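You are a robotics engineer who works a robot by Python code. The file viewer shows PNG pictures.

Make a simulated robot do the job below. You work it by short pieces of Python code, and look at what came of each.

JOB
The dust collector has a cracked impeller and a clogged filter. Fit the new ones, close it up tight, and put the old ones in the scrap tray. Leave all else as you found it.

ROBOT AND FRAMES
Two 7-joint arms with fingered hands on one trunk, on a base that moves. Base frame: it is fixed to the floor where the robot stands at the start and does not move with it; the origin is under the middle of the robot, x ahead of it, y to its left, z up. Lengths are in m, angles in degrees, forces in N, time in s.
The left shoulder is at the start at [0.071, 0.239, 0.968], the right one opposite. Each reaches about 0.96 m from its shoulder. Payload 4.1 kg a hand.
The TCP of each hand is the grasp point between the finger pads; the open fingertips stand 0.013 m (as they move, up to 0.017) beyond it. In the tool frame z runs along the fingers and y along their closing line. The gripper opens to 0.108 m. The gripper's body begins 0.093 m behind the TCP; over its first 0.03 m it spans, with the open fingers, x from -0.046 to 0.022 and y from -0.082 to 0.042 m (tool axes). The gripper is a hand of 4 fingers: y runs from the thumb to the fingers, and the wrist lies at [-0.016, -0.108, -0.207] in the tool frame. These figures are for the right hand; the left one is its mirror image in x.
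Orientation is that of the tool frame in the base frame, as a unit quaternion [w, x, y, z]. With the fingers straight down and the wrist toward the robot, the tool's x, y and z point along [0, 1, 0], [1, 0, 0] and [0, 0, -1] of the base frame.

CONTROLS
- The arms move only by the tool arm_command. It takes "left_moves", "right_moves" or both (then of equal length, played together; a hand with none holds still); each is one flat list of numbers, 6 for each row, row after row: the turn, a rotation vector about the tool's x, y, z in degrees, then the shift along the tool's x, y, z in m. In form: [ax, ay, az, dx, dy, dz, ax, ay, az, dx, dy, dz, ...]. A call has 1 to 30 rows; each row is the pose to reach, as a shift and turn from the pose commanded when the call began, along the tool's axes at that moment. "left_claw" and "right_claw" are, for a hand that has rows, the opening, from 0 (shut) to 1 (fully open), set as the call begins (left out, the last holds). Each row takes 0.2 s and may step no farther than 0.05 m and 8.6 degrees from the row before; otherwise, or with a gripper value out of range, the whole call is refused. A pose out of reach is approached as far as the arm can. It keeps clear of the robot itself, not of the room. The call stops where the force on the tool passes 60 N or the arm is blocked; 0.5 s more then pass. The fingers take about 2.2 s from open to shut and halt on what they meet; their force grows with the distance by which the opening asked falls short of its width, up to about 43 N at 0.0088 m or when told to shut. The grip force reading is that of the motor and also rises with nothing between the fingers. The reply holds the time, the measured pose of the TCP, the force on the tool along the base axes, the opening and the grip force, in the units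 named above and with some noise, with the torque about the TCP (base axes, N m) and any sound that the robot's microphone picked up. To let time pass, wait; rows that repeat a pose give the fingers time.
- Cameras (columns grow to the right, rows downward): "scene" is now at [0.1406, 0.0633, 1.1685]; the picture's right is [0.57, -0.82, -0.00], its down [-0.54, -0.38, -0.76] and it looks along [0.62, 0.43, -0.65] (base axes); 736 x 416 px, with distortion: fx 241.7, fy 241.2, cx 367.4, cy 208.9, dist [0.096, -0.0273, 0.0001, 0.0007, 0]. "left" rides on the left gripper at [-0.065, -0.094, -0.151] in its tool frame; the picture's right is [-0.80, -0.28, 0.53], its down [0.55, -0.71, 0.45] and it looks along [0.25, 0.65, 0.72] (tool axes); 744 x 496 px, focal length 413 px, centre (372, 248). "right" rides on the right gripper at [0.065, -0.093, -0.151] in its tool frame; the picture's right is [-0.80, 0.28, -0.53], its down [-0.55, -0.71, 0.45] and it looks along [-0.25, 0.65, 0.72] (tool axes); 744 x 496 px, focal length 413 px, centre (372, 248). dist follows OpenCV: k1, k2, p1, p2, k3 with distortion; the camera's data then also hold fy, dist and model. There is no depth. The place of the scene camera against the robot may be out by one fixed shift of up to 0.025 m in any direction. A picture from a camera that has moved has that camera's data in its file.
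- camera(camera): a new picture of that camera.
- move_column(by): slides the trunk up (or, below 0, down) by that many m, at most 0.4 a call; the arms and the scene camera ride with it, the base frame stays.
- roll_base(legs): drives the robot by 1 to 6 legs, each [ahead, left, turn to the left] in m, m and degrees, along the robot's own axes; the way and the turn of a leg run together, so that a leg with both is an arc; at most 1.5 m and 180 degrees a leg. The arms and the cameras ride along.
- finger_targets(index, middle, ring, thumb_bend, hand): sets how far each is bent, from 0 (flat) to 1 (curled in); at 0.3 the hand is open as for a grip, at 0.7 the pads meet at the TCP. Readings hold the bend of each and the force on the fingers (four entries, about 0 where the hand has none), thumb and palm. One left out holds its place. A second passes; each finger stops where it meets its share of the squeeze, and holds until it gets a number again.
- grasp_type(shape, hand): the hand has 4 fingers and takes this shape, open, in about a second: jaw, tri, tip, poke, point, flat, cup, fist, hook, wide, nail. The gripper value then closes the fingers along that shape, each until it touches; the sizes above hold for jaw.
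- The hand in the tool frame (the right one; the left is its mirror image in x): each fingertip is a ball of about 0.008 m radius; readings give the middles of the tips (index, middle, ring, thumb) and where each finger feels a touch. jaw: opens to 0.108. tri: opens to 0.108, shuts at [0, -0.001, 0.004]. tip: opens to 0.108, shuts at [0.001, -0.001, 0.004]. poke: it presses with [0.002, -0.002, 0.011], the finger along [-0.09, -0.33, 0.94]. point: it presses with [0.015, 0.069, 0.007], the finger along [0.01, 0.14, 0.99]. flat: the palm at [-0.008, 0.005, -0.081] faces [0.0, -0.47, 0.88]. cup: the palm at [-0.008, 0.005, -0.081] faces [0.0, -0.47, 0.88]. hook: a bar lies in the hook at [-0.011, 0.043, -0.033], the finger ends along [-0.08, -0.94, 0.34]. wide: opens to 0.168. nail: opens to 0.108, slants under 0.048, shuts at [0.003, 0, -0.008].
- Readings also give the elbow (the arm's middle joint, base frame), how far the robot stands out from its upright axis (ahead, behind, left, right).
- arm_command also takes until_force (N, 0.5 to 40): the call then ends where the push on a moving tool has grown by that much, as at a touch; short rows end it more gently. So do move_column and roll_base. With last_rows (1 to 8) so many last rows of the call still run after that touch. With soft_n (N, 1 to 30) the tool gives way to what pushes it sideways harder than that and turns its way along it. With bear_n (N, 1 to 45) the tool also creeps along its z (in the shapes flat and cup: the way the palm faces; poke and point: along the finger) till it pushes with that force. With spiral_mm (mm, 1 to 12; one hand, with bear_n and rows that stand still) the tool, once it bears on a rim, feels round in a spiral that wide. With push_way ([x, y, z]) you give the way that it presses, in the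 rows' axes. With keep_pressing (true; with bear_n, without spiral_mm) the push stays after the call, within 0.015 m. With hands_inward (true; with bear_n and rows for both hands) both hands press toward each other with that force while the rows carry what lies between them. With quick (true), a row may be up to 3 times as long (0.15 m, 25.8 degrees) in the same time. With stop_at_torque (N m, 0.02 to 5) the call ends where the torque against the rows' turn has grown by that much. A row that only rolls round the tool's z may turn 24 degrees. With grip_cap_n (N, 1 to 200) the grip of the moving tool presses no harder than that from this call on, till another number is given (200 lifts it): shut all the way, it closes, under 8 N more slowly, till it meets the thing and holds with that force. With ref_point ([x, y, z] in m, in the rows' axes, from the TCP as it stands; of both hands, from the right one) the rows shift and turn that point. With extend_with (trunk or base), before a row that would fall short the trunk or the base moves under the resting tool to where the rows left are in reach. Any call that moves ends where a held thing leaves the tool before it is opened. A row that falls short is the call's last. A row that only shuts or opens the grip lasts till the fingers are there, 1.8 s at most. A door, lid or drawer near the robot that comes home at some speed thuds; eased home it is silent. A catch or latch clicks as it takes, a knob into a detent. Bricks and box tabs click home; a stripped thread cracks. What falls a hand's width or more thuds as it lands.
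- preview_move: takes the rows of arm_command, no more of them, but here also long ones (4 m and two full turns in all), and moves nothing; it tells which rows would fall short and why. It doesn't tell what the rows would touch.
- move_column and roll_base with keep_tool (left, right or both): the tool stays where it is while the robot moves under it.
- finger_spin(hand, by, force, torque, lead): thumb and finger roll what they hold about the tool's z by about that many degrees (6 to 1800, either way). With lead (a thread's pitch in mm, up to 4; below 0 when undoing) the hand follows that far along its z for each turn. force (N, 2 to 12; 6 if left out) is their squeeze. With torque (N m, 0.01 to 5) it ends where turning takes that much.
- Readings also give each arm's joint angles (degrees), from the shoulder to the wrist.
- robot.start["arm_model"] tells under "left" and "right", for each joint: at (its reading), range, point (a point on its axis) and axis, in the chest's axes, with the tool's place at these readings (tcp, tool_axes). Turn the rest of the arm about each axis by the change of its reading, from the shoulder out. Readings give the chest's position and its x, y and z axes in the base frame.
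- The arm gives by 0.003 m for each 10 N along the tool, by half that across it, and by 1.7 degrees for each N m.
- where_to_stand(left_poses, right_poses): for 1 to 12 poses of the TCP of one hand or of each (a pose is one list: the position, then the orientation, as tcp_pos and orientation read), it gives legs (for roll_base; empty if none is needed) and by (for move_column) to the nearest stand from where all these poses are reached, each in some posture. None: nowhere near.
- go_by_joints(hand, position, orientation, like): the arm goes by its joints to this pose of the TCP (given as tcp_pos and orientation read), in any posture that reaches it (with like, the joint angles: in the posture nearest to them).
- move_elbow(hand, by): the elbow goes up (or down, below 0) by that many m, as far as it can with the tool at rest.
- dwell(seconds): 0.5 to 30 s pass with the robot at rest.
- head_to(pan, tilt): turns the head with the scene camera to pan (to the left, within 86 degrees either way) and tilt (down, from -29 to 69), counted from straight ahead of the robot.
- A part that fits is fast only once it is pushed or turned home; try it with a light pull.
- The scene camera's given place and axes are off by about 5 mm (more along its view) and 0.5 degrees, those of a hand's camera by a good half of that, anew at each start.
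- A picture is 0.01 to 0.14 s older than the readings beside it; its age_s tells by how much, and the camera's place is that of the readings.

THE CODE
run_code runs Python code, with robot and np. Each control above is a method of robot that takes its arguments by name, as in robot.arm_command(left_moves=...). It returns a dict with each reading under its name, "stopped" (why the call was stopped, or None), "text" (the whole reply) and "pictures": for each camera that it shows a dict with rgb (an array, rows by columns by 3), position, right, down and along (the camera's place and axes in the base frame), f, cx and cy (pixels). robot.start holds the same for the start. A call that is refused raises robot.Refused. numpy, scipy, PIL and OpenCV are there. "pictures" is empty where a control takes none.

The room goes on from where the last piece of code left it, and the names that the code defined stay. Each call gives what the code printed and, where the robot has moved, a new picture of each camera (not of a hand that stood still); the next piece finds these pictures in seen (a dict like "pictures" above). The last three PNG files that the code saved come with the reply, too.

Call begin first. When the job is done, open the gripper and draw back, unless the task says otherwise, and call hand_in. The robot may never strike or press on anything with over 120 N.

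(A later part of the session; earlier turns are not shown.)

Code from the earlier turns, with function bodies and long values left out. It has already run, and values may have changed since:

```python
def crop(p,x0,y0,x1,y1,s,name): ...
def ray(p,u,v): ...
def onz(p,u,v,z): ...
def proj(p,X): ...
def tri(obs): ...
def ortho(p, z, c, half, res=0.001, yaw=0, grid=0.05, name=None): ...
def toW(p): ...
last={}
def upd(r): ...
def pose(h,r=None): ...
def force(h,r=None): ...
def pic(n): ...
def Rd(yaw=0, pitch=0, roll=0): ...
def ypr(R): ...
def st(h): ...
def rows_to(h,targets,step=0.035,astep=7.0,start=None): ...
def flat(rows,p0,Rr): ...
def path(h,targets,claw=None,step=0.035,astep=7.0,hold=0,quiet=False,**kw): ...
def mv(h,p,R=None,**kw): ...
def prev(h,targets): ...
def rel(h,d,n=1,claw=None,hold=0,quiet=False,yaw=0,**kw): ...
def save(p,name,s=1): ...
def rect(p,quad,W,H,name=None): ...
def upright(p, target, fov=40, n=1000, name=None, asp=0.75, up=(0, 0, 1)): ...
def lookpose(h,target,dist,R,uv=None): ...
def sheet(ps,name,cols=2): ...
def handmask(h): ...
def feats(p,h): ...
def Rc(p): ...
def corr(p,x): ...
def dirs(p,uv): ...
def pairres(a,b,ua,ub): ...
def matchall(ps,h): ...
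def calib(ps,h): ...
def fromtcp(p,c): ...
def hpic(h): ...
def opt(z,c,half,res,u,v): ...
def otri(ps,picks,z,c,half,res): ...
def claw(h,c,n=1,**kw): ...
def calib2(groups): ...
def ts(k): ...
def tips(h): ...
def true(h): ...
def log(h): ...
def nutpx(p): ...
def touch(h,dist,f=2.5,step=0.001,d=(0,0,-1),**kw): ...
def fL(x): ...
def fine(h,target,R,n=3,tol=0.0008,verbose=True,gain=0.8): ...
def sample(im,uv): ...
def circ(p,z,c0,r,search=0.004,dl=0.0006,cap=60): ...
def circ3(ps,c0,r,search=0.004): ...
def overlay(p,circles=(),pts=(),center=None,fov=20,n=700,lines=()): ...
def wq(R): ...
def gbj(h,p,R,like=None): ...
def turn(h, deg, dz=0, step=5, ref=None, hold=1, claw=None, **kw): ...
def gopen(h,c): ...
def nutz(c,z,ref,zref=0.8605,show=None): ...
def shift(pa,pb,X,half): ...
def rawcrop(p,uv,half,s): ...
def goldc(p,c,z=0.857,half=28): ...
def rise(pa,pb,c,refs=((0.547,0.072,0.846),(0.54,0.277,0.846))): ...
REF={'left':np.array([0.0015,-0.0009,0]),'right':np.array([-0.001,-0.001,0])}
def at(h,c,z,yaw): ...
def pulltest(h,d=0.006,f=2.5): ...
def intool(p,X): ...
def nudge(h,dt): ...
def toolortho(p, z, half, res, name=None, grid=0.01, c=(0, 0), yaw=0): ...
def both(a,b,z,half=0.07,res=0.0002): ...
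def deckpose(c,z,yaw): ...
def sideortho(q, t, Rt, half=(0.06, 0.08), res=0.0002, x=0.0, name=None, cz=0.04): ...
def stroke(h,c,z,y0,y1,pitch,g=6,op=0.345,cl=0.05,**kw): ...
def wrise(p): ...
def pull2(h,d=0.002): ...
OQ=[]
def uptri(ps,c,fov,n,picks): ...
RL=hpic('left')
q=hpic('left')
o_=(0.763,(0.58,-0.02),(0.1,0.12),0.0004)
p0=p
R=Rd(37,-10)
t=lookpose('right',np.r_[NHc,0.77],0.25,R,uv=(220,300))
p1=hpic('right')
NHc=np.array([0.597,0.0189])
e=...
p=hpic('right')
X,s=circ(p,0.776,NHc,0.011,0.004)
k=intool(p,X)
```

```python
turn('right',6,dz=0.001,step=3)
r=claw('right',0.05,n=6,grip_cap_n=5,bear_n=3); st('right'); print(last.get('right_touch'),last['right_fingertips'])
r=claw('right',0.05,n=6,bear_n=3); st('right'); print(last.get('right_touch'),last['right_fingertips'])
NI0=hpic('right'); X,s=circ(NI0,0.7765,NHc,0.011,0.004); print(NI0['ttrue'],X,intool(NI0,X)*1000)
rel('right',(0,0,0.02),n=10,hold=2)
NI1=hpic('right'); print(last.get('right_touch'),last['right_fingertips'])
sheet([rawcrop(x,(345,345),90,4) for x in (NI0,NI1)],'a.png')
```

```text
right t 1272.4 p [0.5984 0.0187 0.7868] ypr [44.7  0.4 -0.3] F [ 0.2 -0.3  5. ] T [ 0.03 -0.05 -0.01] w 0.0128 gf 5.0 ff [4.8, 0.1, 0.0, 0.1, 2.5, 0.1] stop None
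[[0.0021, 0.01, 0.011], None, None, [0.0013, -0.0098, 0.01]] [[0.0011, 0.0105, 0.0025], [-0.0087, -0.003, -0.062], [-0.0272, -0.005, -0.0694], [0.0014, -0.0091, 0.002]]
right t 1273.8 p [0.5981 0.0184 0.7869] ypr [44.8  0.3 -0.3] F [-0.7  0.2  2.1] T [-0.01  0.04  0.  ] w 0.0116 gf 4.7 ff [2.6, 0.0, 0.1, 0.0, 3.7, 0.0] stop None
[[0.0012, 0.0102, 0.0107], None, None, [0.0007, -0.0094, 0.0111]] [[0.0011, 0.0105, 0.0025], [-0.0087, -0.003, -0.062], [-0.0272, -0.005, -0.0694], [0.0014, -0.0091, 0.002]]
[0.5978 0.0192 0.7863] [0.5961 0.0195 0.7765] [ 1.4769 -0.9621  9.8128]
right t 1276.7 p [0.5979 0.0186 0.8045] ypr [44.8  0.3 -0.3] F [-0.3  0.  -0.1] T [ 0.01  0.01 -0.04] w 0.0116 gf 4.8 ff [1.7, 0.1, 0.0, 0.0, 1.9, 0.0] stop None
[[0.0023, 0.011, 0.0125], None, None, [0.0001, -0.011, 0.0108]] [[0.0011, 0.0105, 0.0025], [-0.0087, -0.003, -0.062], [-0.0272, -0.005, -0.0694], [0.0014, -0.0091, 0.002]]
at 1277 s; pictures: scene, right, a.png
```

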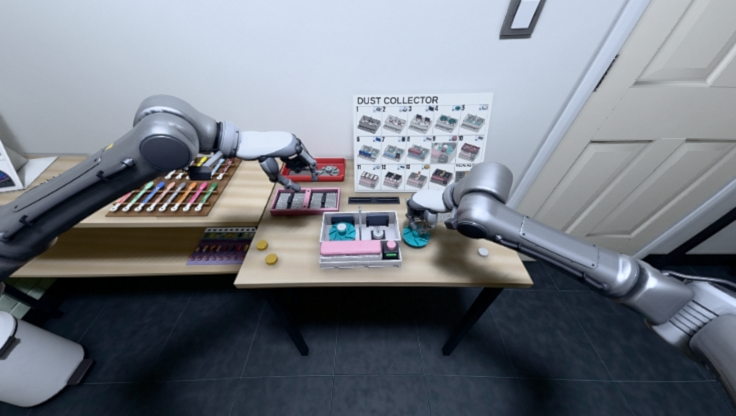

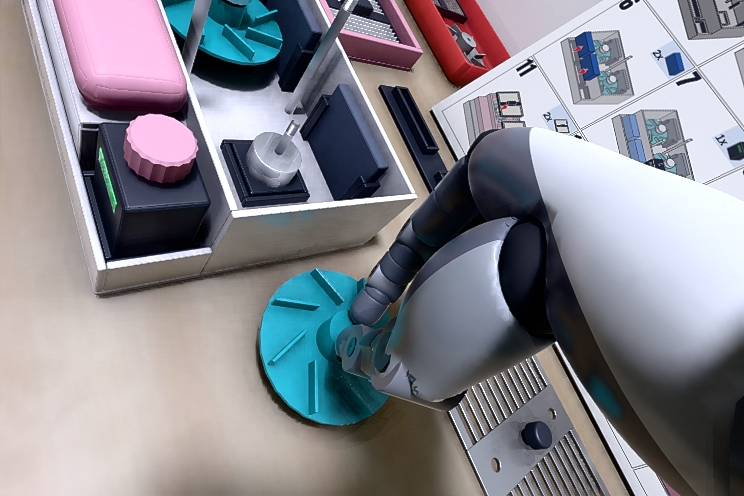

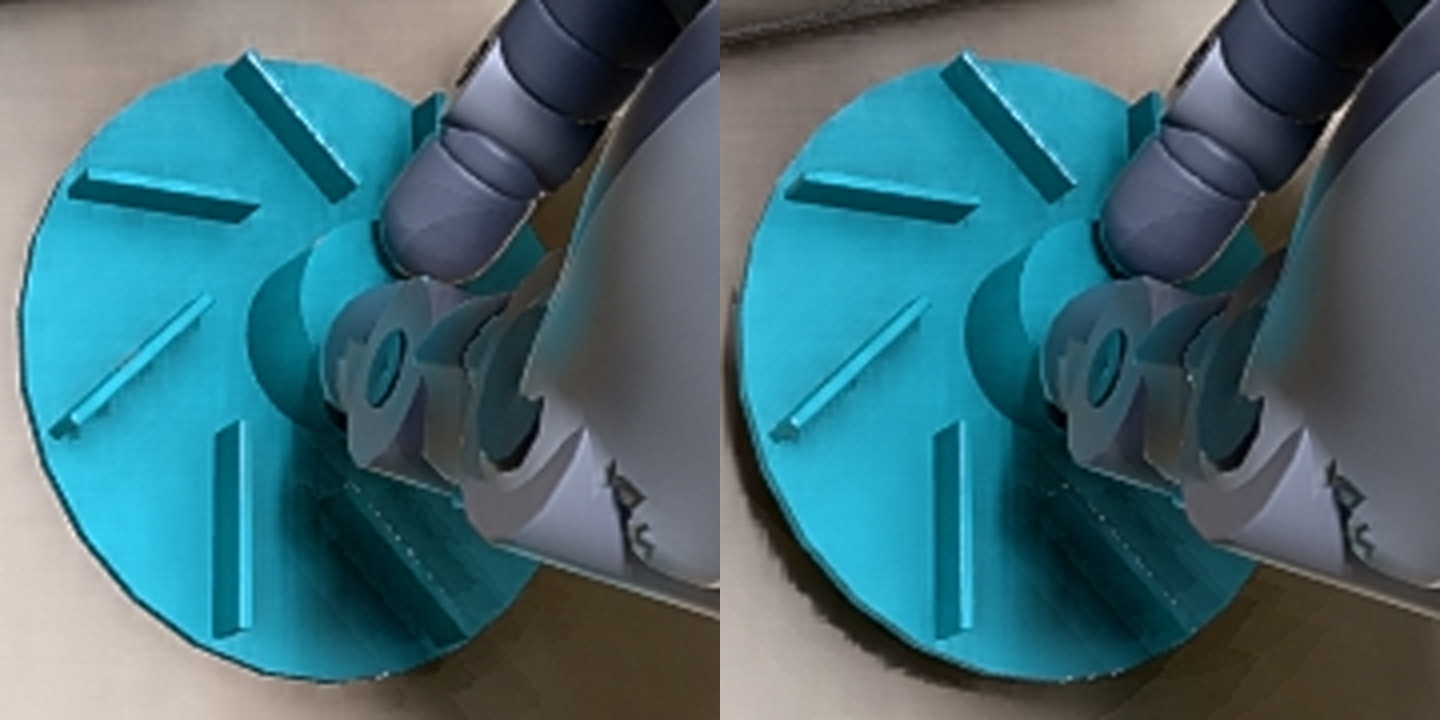

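```python
touch('right',0.022,1.5,step=0.0012)
print(true('right')[0])
gopen('right',0.27); rel('right',(0,0,0.003),n=1,hold=2); gopen('right',0.245); print(last['right_fingertips'])
p=hpic('right'); X,s=circ(p,0.7765,NHc,0.011,0.004); k=intool(p,X); print(p['ttrue'],X,round(s,1),k*1000)
e=k[:2]-REF['right'][:2]
if np.linalg.norm(e)>0.0008: nudge('right',(e[0]*0.8,e[1]*0.8,0))
touch('right',0.012,3.0)
p=hpic('right'); X,s=circ(p,0.7765,NHc,0.011,0.004); k=intool(p,X); print(p['ttrue'],X,round(s,1),k*1000,ypr(p['Rtrue']))
sheet([overlay(p,[(X,0.011)],center=X,fov=30,n=700),toolortho(p,0.768-p['ttrue'][2],(0.0394,0.0525),0.00015)[:525,:700]],'b.png')
```

```text
right t 1280.8 p [0.5983 0.0186 0.7853] ypr [44.8  0.3 -0.3] F [-0.3 -0.3  0.2] T [-0.01 -0.02 -0.01] w 0.0121 gf 5.0 ff [1.8, 0.0, 0.0, 0.0, 1.8, 0.0] stop stopped in row 18 (right hand): the force on the tool changed by as much as was asked; the commanded pose now lies on the row's line, as far along as the tool got
[0.5971 0.0188 0.7861]
right t 1282.4 p [0.5976 0.0194 0.7896] ypr [44.8  0.3 -0.3] F [-0.6 -0.4  1. ] T [-0.    0.02  0.01] w 0.0305 gf 0.1 ff [0.0, 0.0, 0.0, 0.0, 0.0, 0.0] stop None
[[0.0001, 0.0205, 0.0058], [-0.0089, -0.004, -0.0508], [-0.027, -0.0075, -0.06], [-0.0009, -0.0211, 0.0031]]
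[0.5972 0.0184 0.7892] [0.5954 0.0196 0.7765] 8.4 [ 2.2439 -0.4763 12.6639]
right t 1286.3 p [0.5965 0.0204 0.7811] ypr [44.7  0.4 -0.4] F [-0.1  1.2 -0.2] T [-0.02 -0.02  0.01] w 0.0254 gf 0.1 ff [0.4, 0.1, 0.1, 0.0, 0.1, 0.1] stop stopped in row 11 (right hand): the force on the tool changed by as much as was asked; the commanded pose now lies on the row's line, as far along as the tool got
[0.5965 0.0211 0.7808] [0.5955 0.0203 0.7765] 8.8 [ 0.1262 -1.2962  4.2906] [44.7652  0.3243 -0.2244]
at 1286 s; pictures: scene, right, b.png
```

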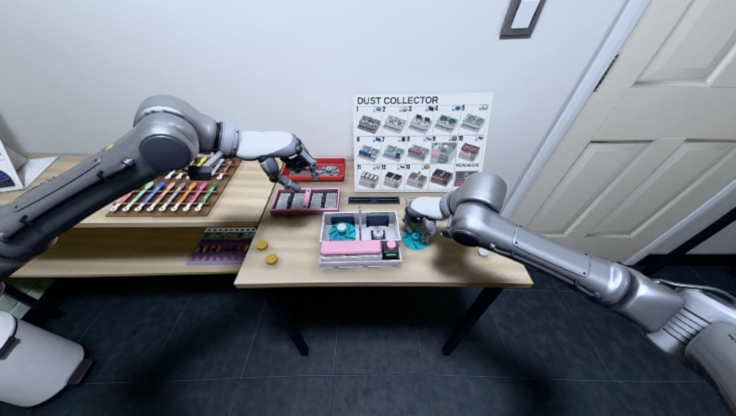

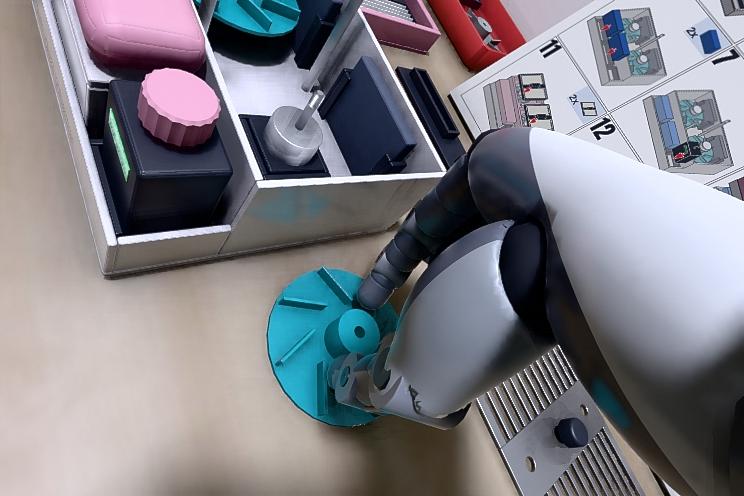

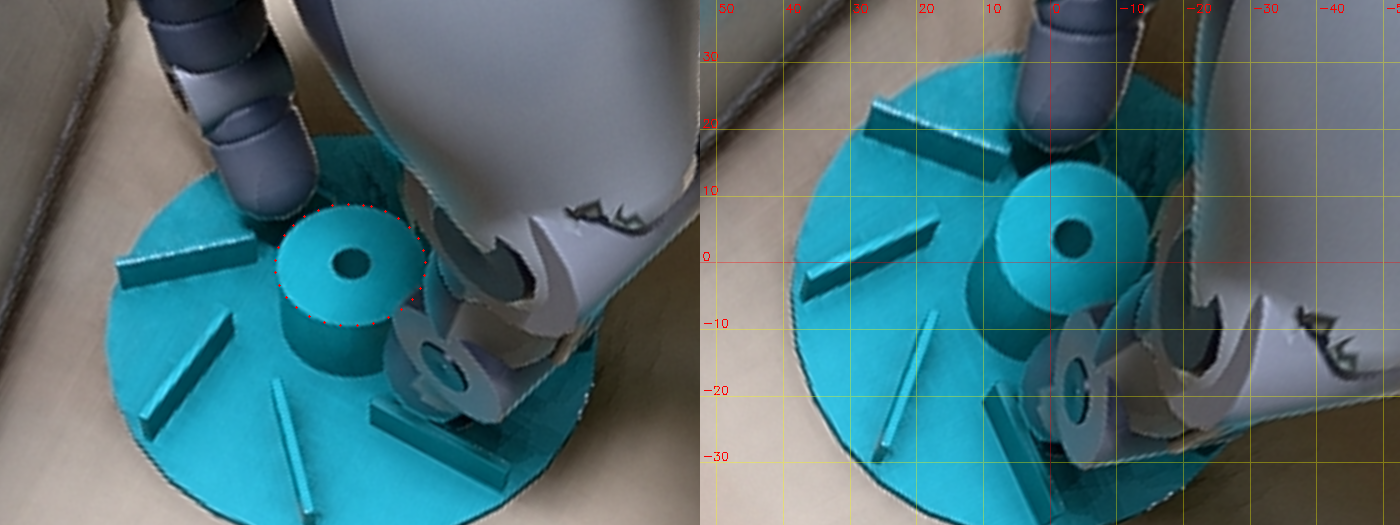

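```python
a=hpic('right'); b=hpic('left'); s=pic('scene')
st('right'); st('left')
print(a['ttrue'], ypr(a['Rtrue']))
print(last['right_fingertips'], last.get('right_touch'))
u=upright(a,(0.5955,0.0203,0.772),35,800)
u2=upright(b,(0.5955,0.0203,0.772),25,800)
sheet([u['rgb'],u2['rgb']],'a.png')
sheet([a,b],'b.png')
save(s,'c.png',2)
```

```text
right t 1286.3 p [0.5965 0.0204 0.7811] ypr [44.7  0.4 -0.4] F [-0.1  1.2 -0.2] T [-0.02 -0.02  0.01] w 0.0254 gf 0.1 ff [0.4, 0.1, 0.1, 0.0, 0.1, 0.1] stop None
left t 1286.3 p [0.5964 0.2966 0.9676] ypr [-65.4  20.1  -0.2] F [0.  0.8 0. ] T [ 0.01  0.02 -0.02] w 0.029 gf 0.0 ff [0.0, 0.0, 0.0, 0.0, 0.0, 0.0] stop None
[0.5965 0.0211 0.7808] [44.7652  0.3243 -0.2244]
[[0.0003, 0.0199, 0.0038], [-0.0089, -0.004, -0.0508], [-0.027, -0.0075, -0.06], [-0.0015, -0.0222, 0.0039]] [[-0.0056, 0.0209, 0.012], None, None, None]
at 1286 s; pictures: a.png, b.png, c.png
```

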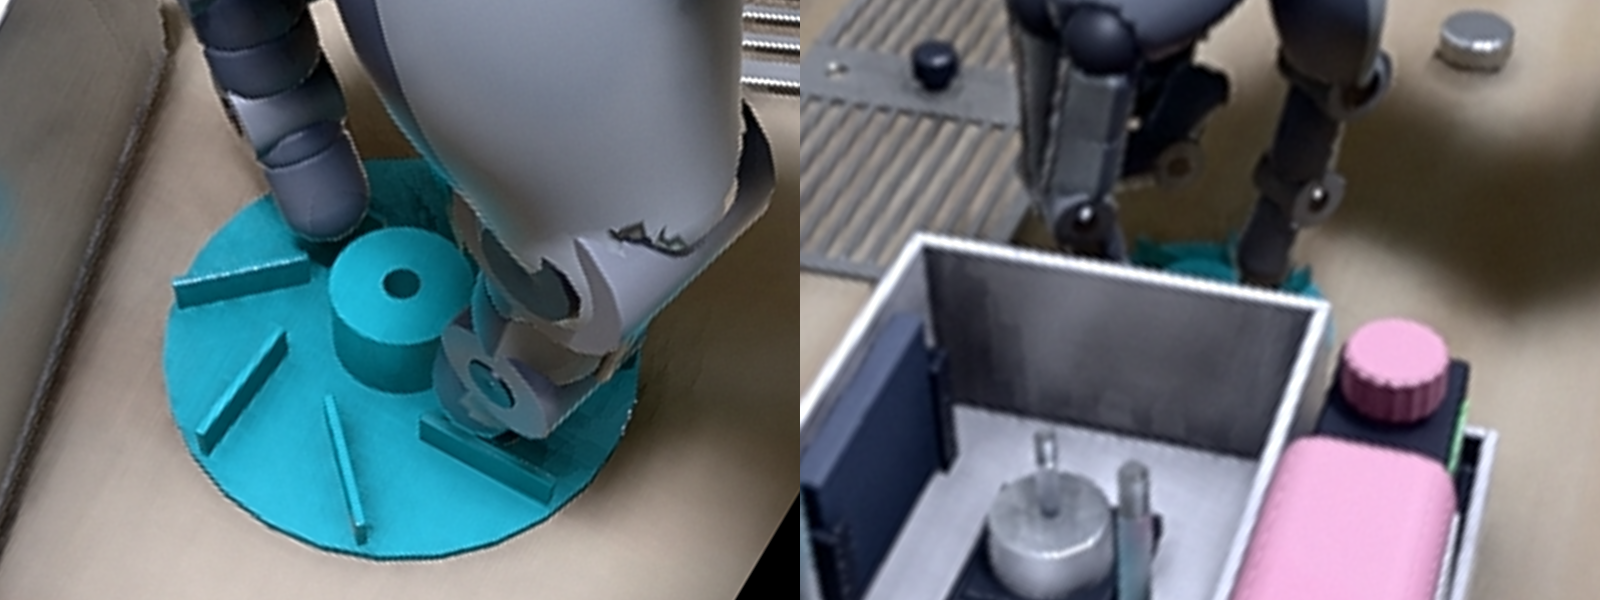

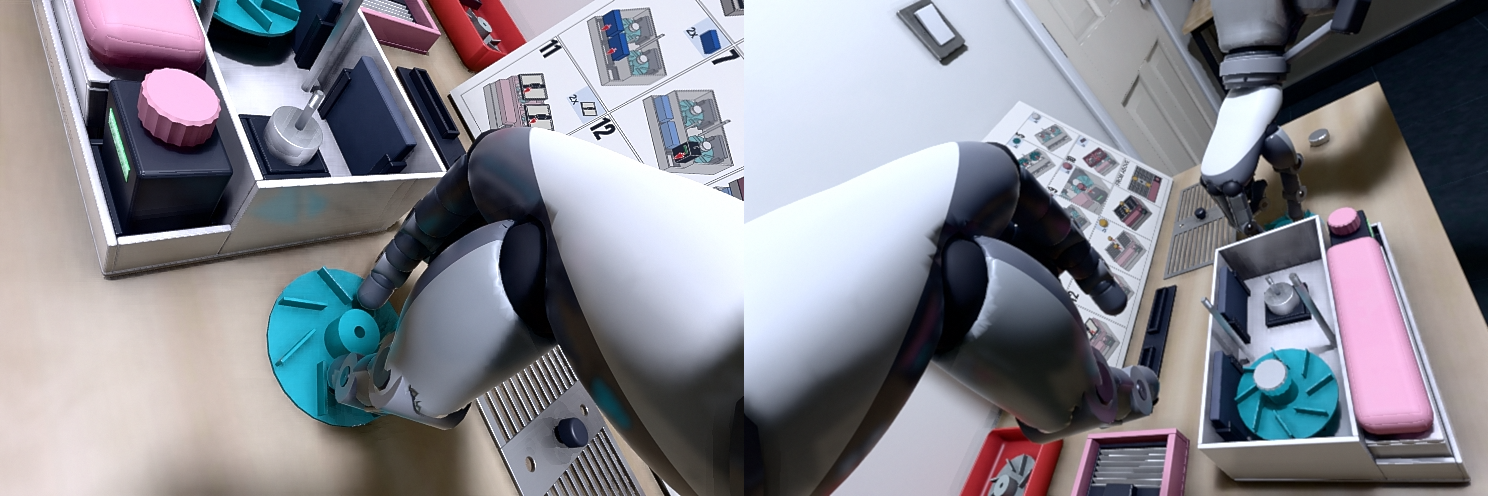

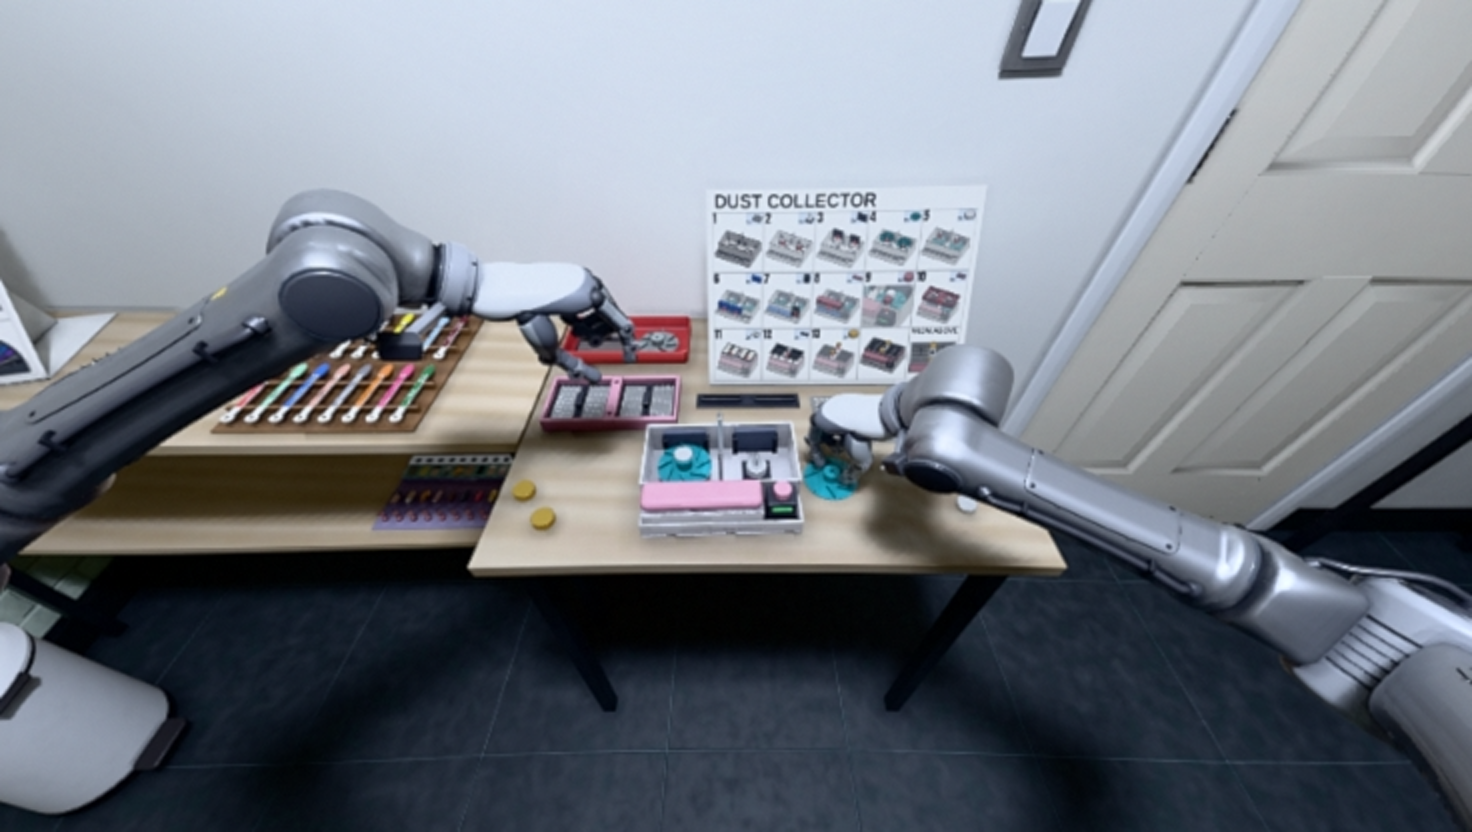

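```python
im1=toolortho(a,-0.012,0.045,0.0001,grid=0.01)
im2=toolortho(a,-0.0043,0.045,0.0001,grid=0.01)
save(np.hstack([im1,im2]),'a.png')
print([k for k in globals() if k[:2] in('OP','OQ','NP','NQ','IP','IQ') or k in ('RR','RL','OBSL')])
```

```text
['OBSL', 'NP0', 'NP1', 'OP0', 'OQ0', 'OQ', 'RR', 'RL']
at 1286 s; pictures: a.png
```

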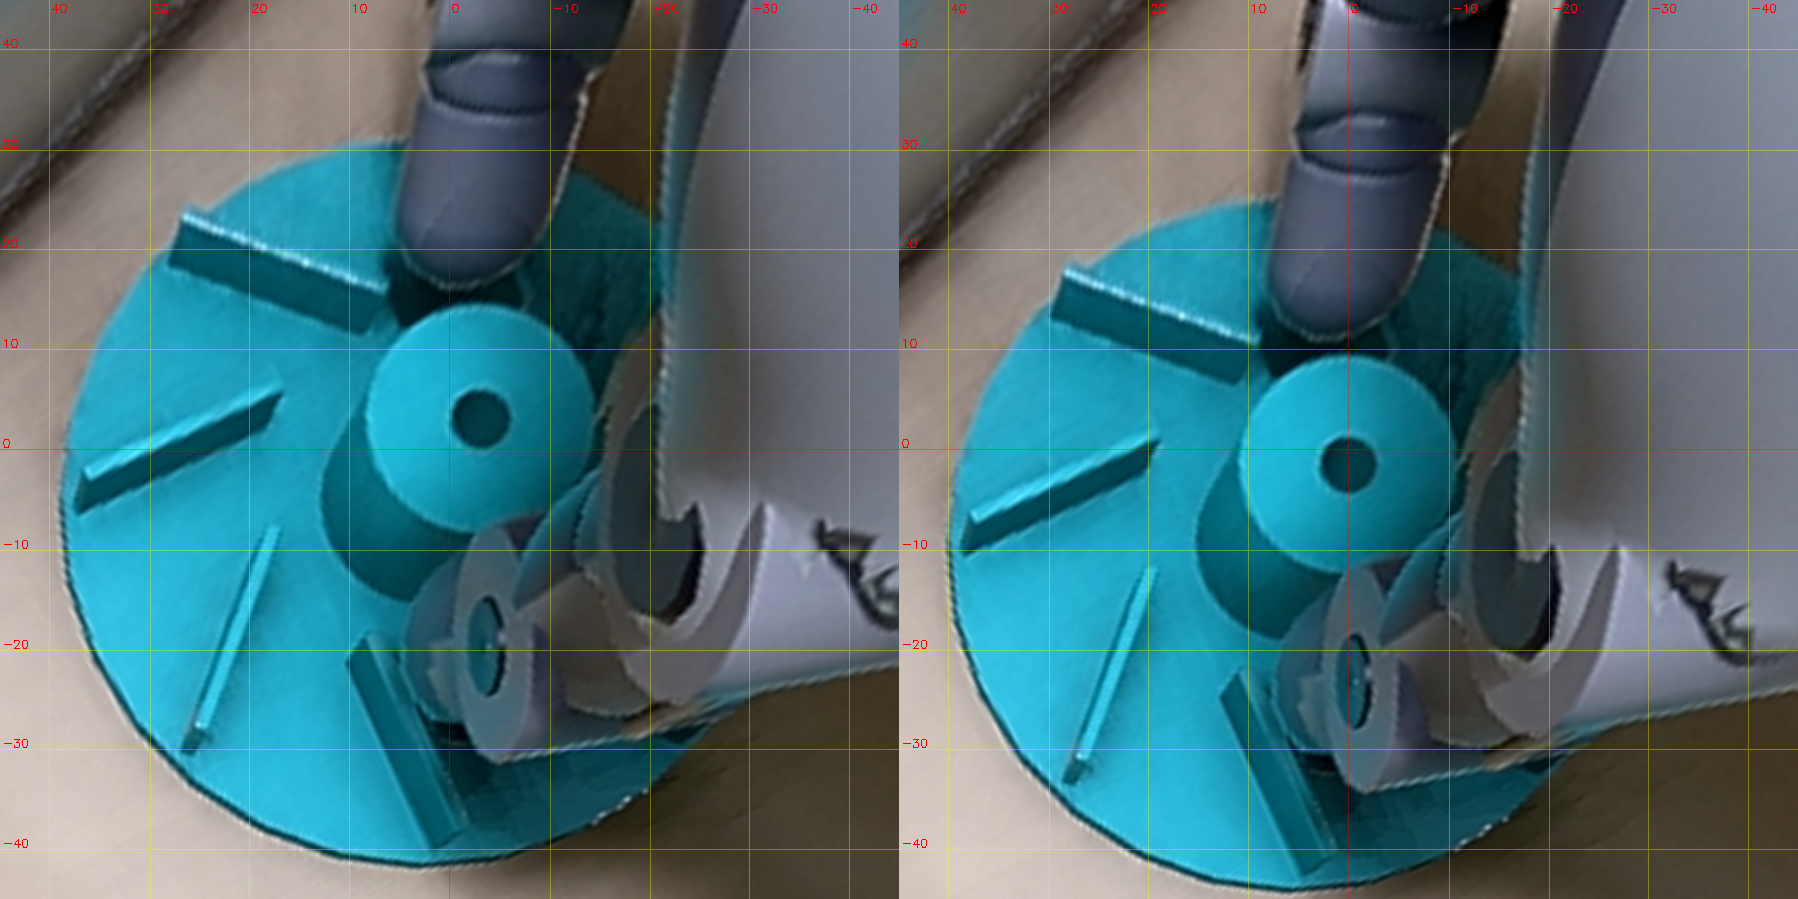

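```python
HUB=a['ttrue']+a['Rtrue']@np.array([0.0001,-0.0013,0.0043]); print(HUB)
rel('right',(0,0,0.002),n=2,quiet=True)
R=Rd(54); p=fine('right',np.r_[HUB[:2],0.782]-R@np.array([0.0,-0.0011,0]),R,n=3,tol=0.0007)
touch('right',0.007,f=2.0,step=0.0007)
a=hpic('right'); print(a['ttrue'],ypr(a['Rtrue'])); print(last['right_fingertips'], last.get('right_touch'))
hz=0.7765-a['ttrue'][2]
save(np.hstack([toolortho(a,hz-0.008,0.045,0.0001,grid=0.01),toolortho(a,hz,0.045,0.0001,grid=0.01)]),'a.png')
```

```text
[0.5955 0.0202 0.7765]
right true [0.5955 0.0215 0.7824] err mm [ 0.7 -0.3 -0.4] ypr [54.  -0.  -0.1] F [-0.1 -0.7 -0.4] it 3
right t 1290.9 p [0.5955 0.0228 0.7794] ypr [54.  -0.1 -0.1] F [-0.  -0.1  0. ] T [ 0.03  0.01 -0.01] w 0.027 gf 0.1 ff [0.9, 0.0, 0.0, 0.1, 0.1, 0.0] stop stopped in row 8 (right hand): the force on the tool changed by as much as was asked; the commanded pose now lies on the row's line, as far along as the tool got
[0.5948 0.0226 0.7793] [54.1397 -0.1643 -0.0634]
[[0.0007, 0.0198, 0.0039], [-0.0089, -0.004, -0.0508], [-0.027, -0.0075, -0.06], [-0.0012, -0.0208, 0.0022]] [[0.0013, 0.0183, 0.0104], None, None, None]
at 1291 s; pictures: scene, right, a.png
```

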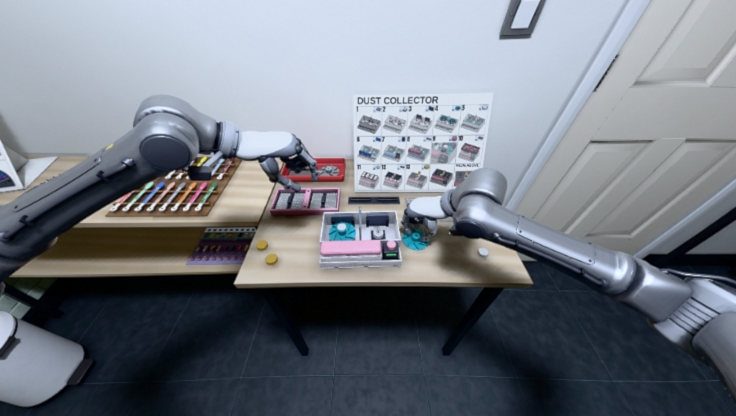

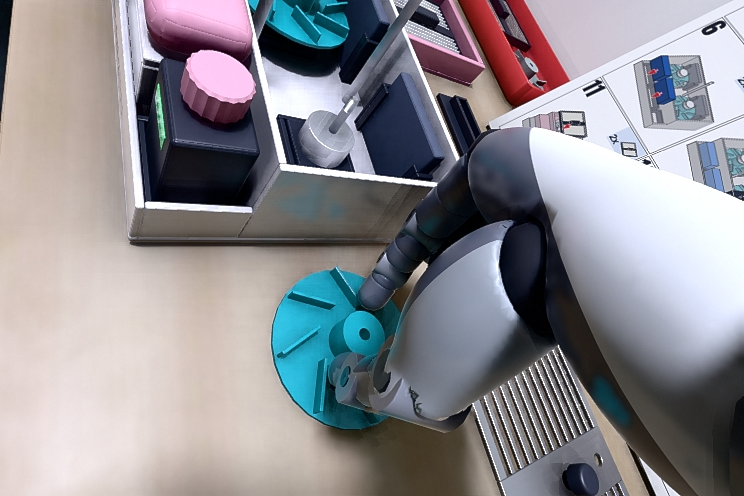

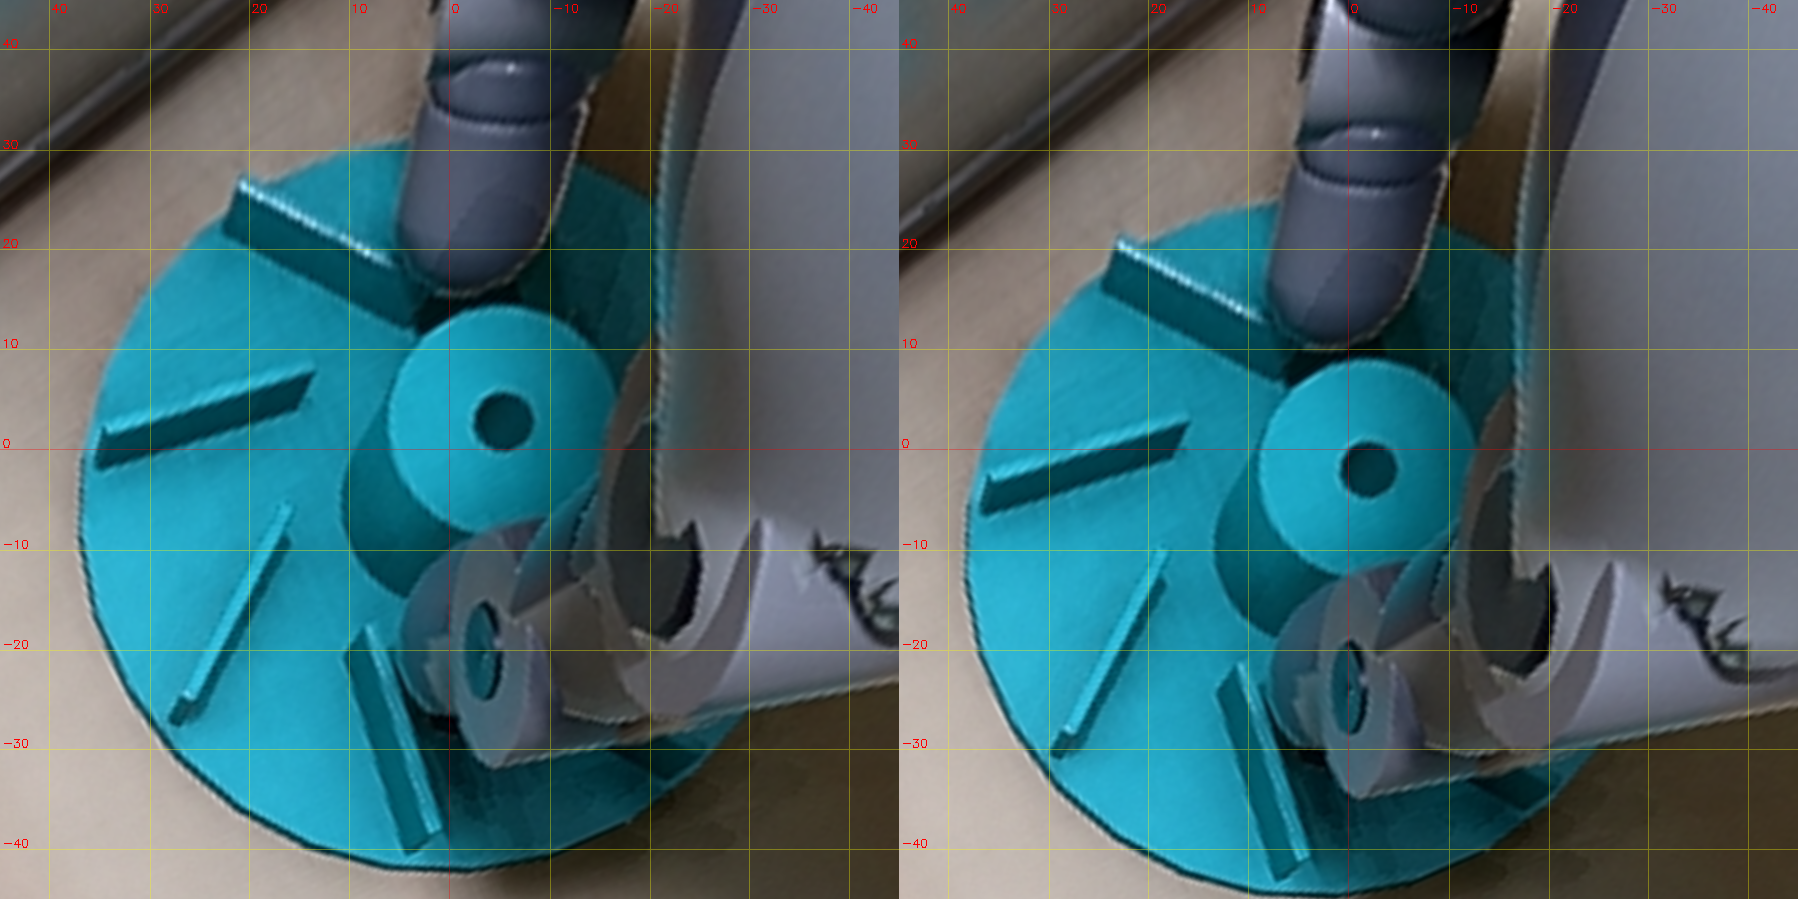

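```python
nudge('right',(-0.0016,-0.0003,0))
r=claw('right',0.235,n=4,bear_n=2.5)
a=hpic('right'); st('right'); print(a['ttrue'],ypr(a['Rtrue'])); print(last['right_fingertips'], last.get('right_touch'))
hz=0.7765-a['ttrue'][2]
save(np.hstack([toolortho(a,hz-0.008,0.045,0.0001,grid=0.01),toolortho(a,hz,0.045,0.0001,grid=0.01)]),'a.png')
```

```text
right t 1292.8 p [0.5964 0.0198 0.7782] ypr [54.1 -0.2 -0.1] F [-0.  -0.3  1.4] T [ 0.04 -0.02  0.03] w 0.0276 gf 5.1 ff [0.8, 0.0, 0.0, 0.1, 1.3, 0.0] stop None
[0.5954 0.0197 0.7781] [54.0756 -0.1154 -0.0191]
[[0.0012, 0.0178, 0.0038], [-0.0089, -0.004, -0.0508], [-0.027, -0.0075, -0.06], [-0.0006, -0.0205, 0.0014]] [[0.0032, 0.0167, 0.0082], None, None, [-0.0011, -0.0183, 0.0057]]
at 1293 s; pictures: scene, a.png
```

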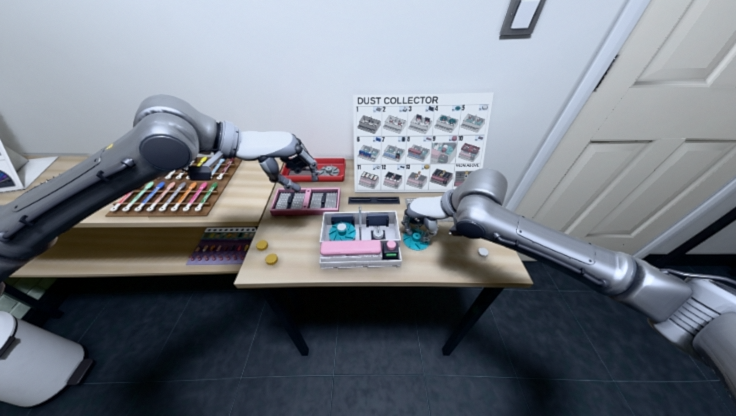

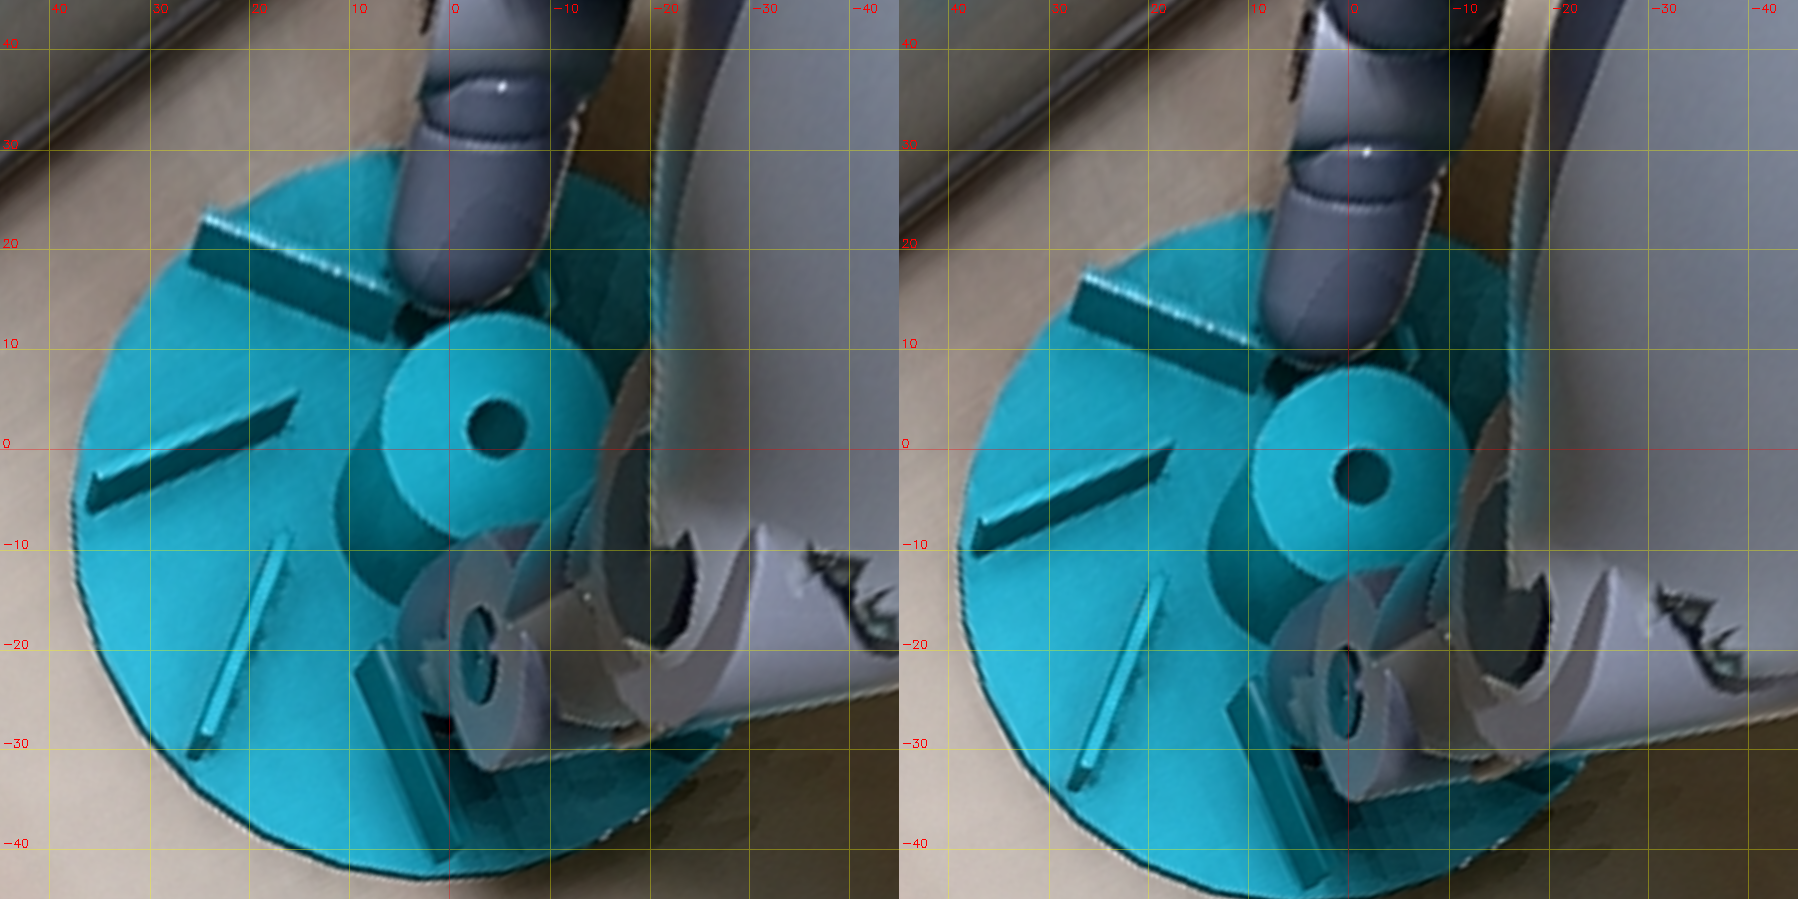

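```python
r=claw('right',0.05,n=6,bear_n=3,grip_cap_n=5)
a=hpic('right'); st('right'); print(a['ttrue'],ypr(a['Rtrue'])); print(last['right_fingertips'], last.get('right_touch'))
hz=0.7765-a['ttrue'][2]
save(np.hstack([toolortho(a,hz-0.008,0.045,0.0001,grid=0.01),toolortho(a,hz,0.045,0.0001,grid=0.01)]),'a.png')
```

```text
right t 1294.6 p [0.5965 0.02   0.7782] ypr [54.  -0.2 -0.1] F [-0.6  0.1  3.8] T [-0.04  0.02 -0.02] w 0.021 gf 4.6 ff [3.7, 0.0, 0.0, 0.0, 6.5, 0.1] stop None
[0.5955 0.0199 0.7782] [54.0439 -0.1445 -0.0733]
[[0.0009, 0.0157, 0.0027], [-0.0089, -0.0031, -0.0626], [-0.0267, -0.0049, -0.0689], [-0.001, -0.0182, 0.0022]] [[0.0022, 0.0106, 0.004], None, None, [-0.0009, -0.0153, 0.0046]]
at 1295 s; pictures: scene, right, a.png
```

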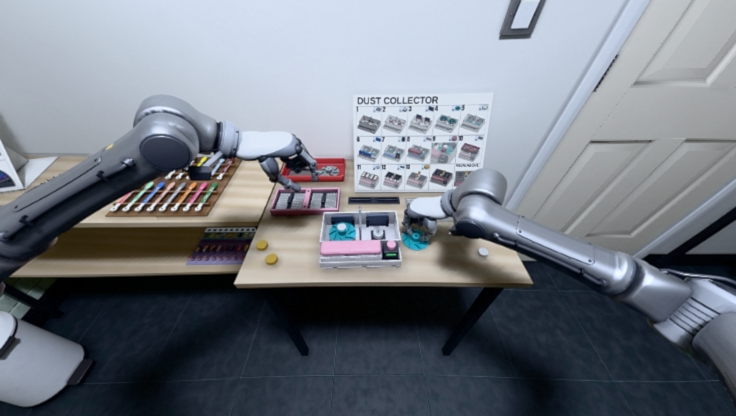

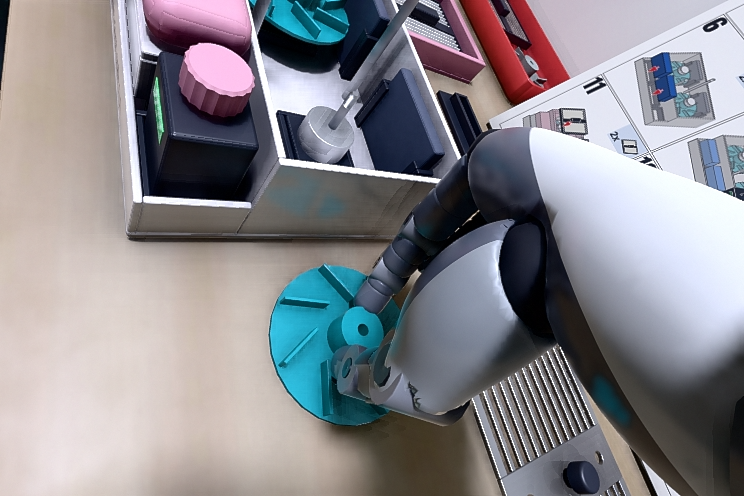

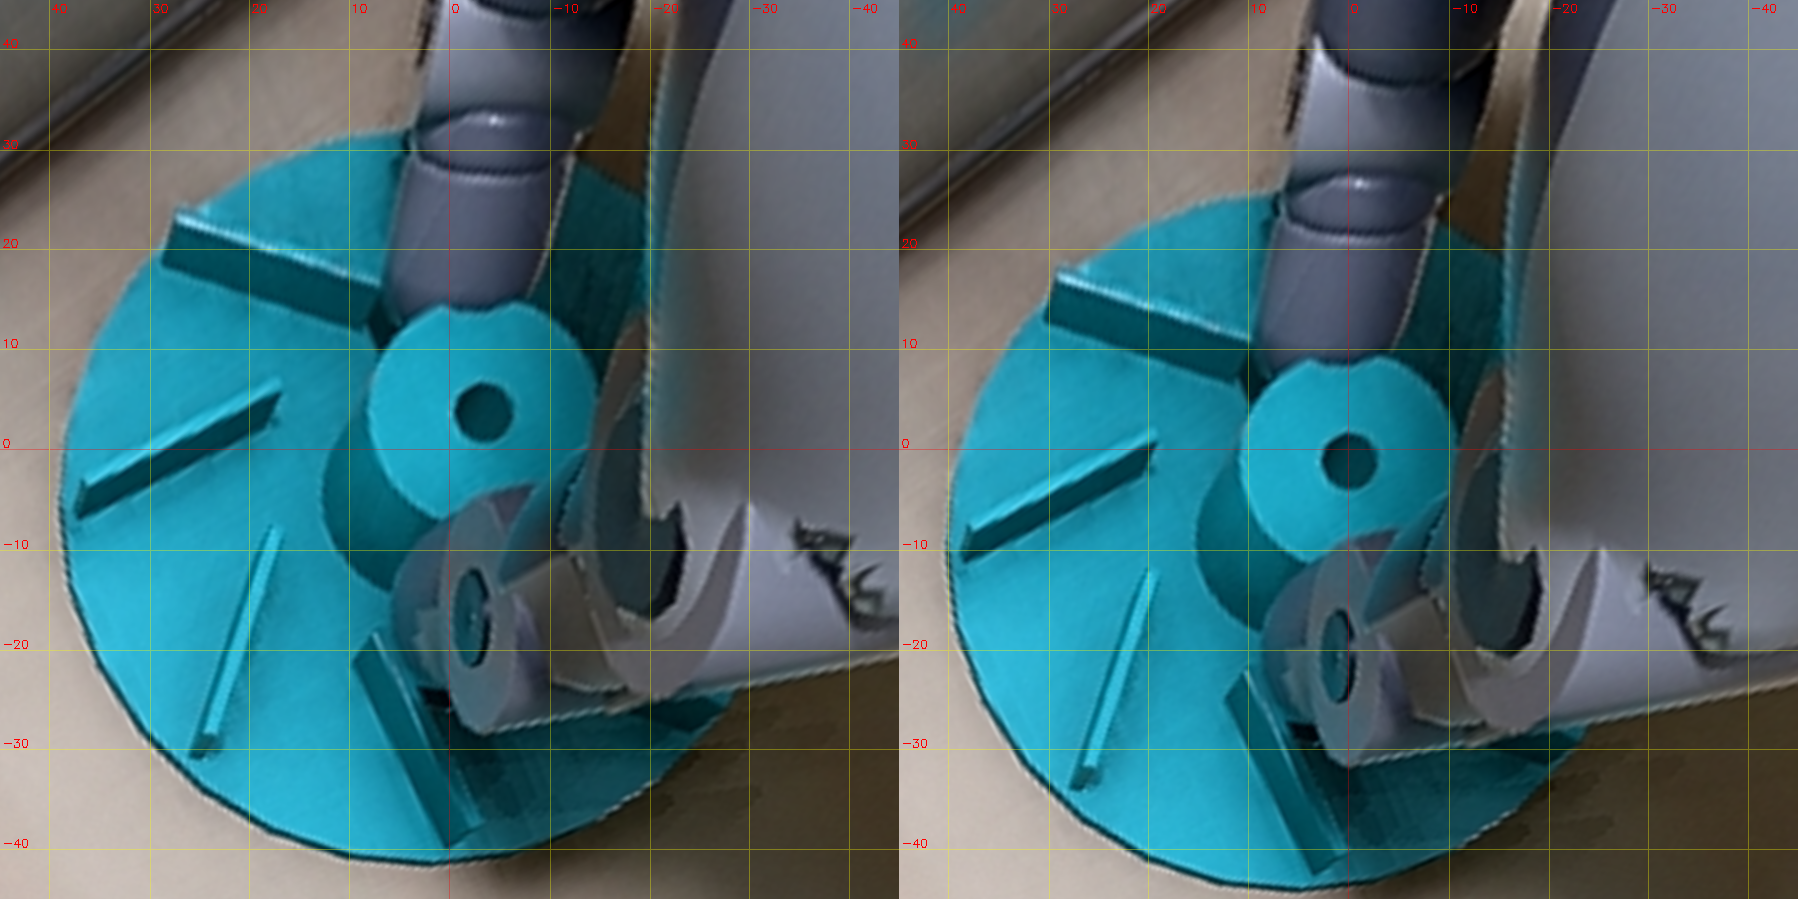

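```python
IP0=a
rel('right',(0,0,0.015),n=8,hold=2)
IP1=hpic('right'); print(IP1['ttrue'],ypr(IP1['Rtrue'])); print(last['right_fingertips'], last.get('right_touch'))
hz=-0.0017
save(np.vstack([np.hstack([toolortho(q,hz-0.0139,0.045,0.00012,grid=0.01),toolortho(q,hz,0.045,0.00012,grid=0.01)]) for q in (IP0,IP1)]),'a.png')
```

```text
right t 1296.7 p [0.5967 0.0204 0.7902] ypr [54.  -0.2 -0.1] F [ 0.7 -1.1 -0.8] T [0.04 0.02 0.  ] w 0.019 gf 2.9 ff [2.5, 0.1, 0.0, 0.0, 3.1, 0.0] stop None
[0.5957 0.0196 0.7904] [54.0887 -0.103  -0.0895]
[[0.0009, 0.0157, 0.0027], [-0.0089, -0.0043, -0.0579], [-0.0276, -0.0067, -0.0662], [-0.001, -0.0182, 0.0022]] [[0.0026, 0.0102, 0.0036], None, None, [-0.0009, -0.0134, 0.0045]]
at 1297 s; pictures: scene, right, a.png
```

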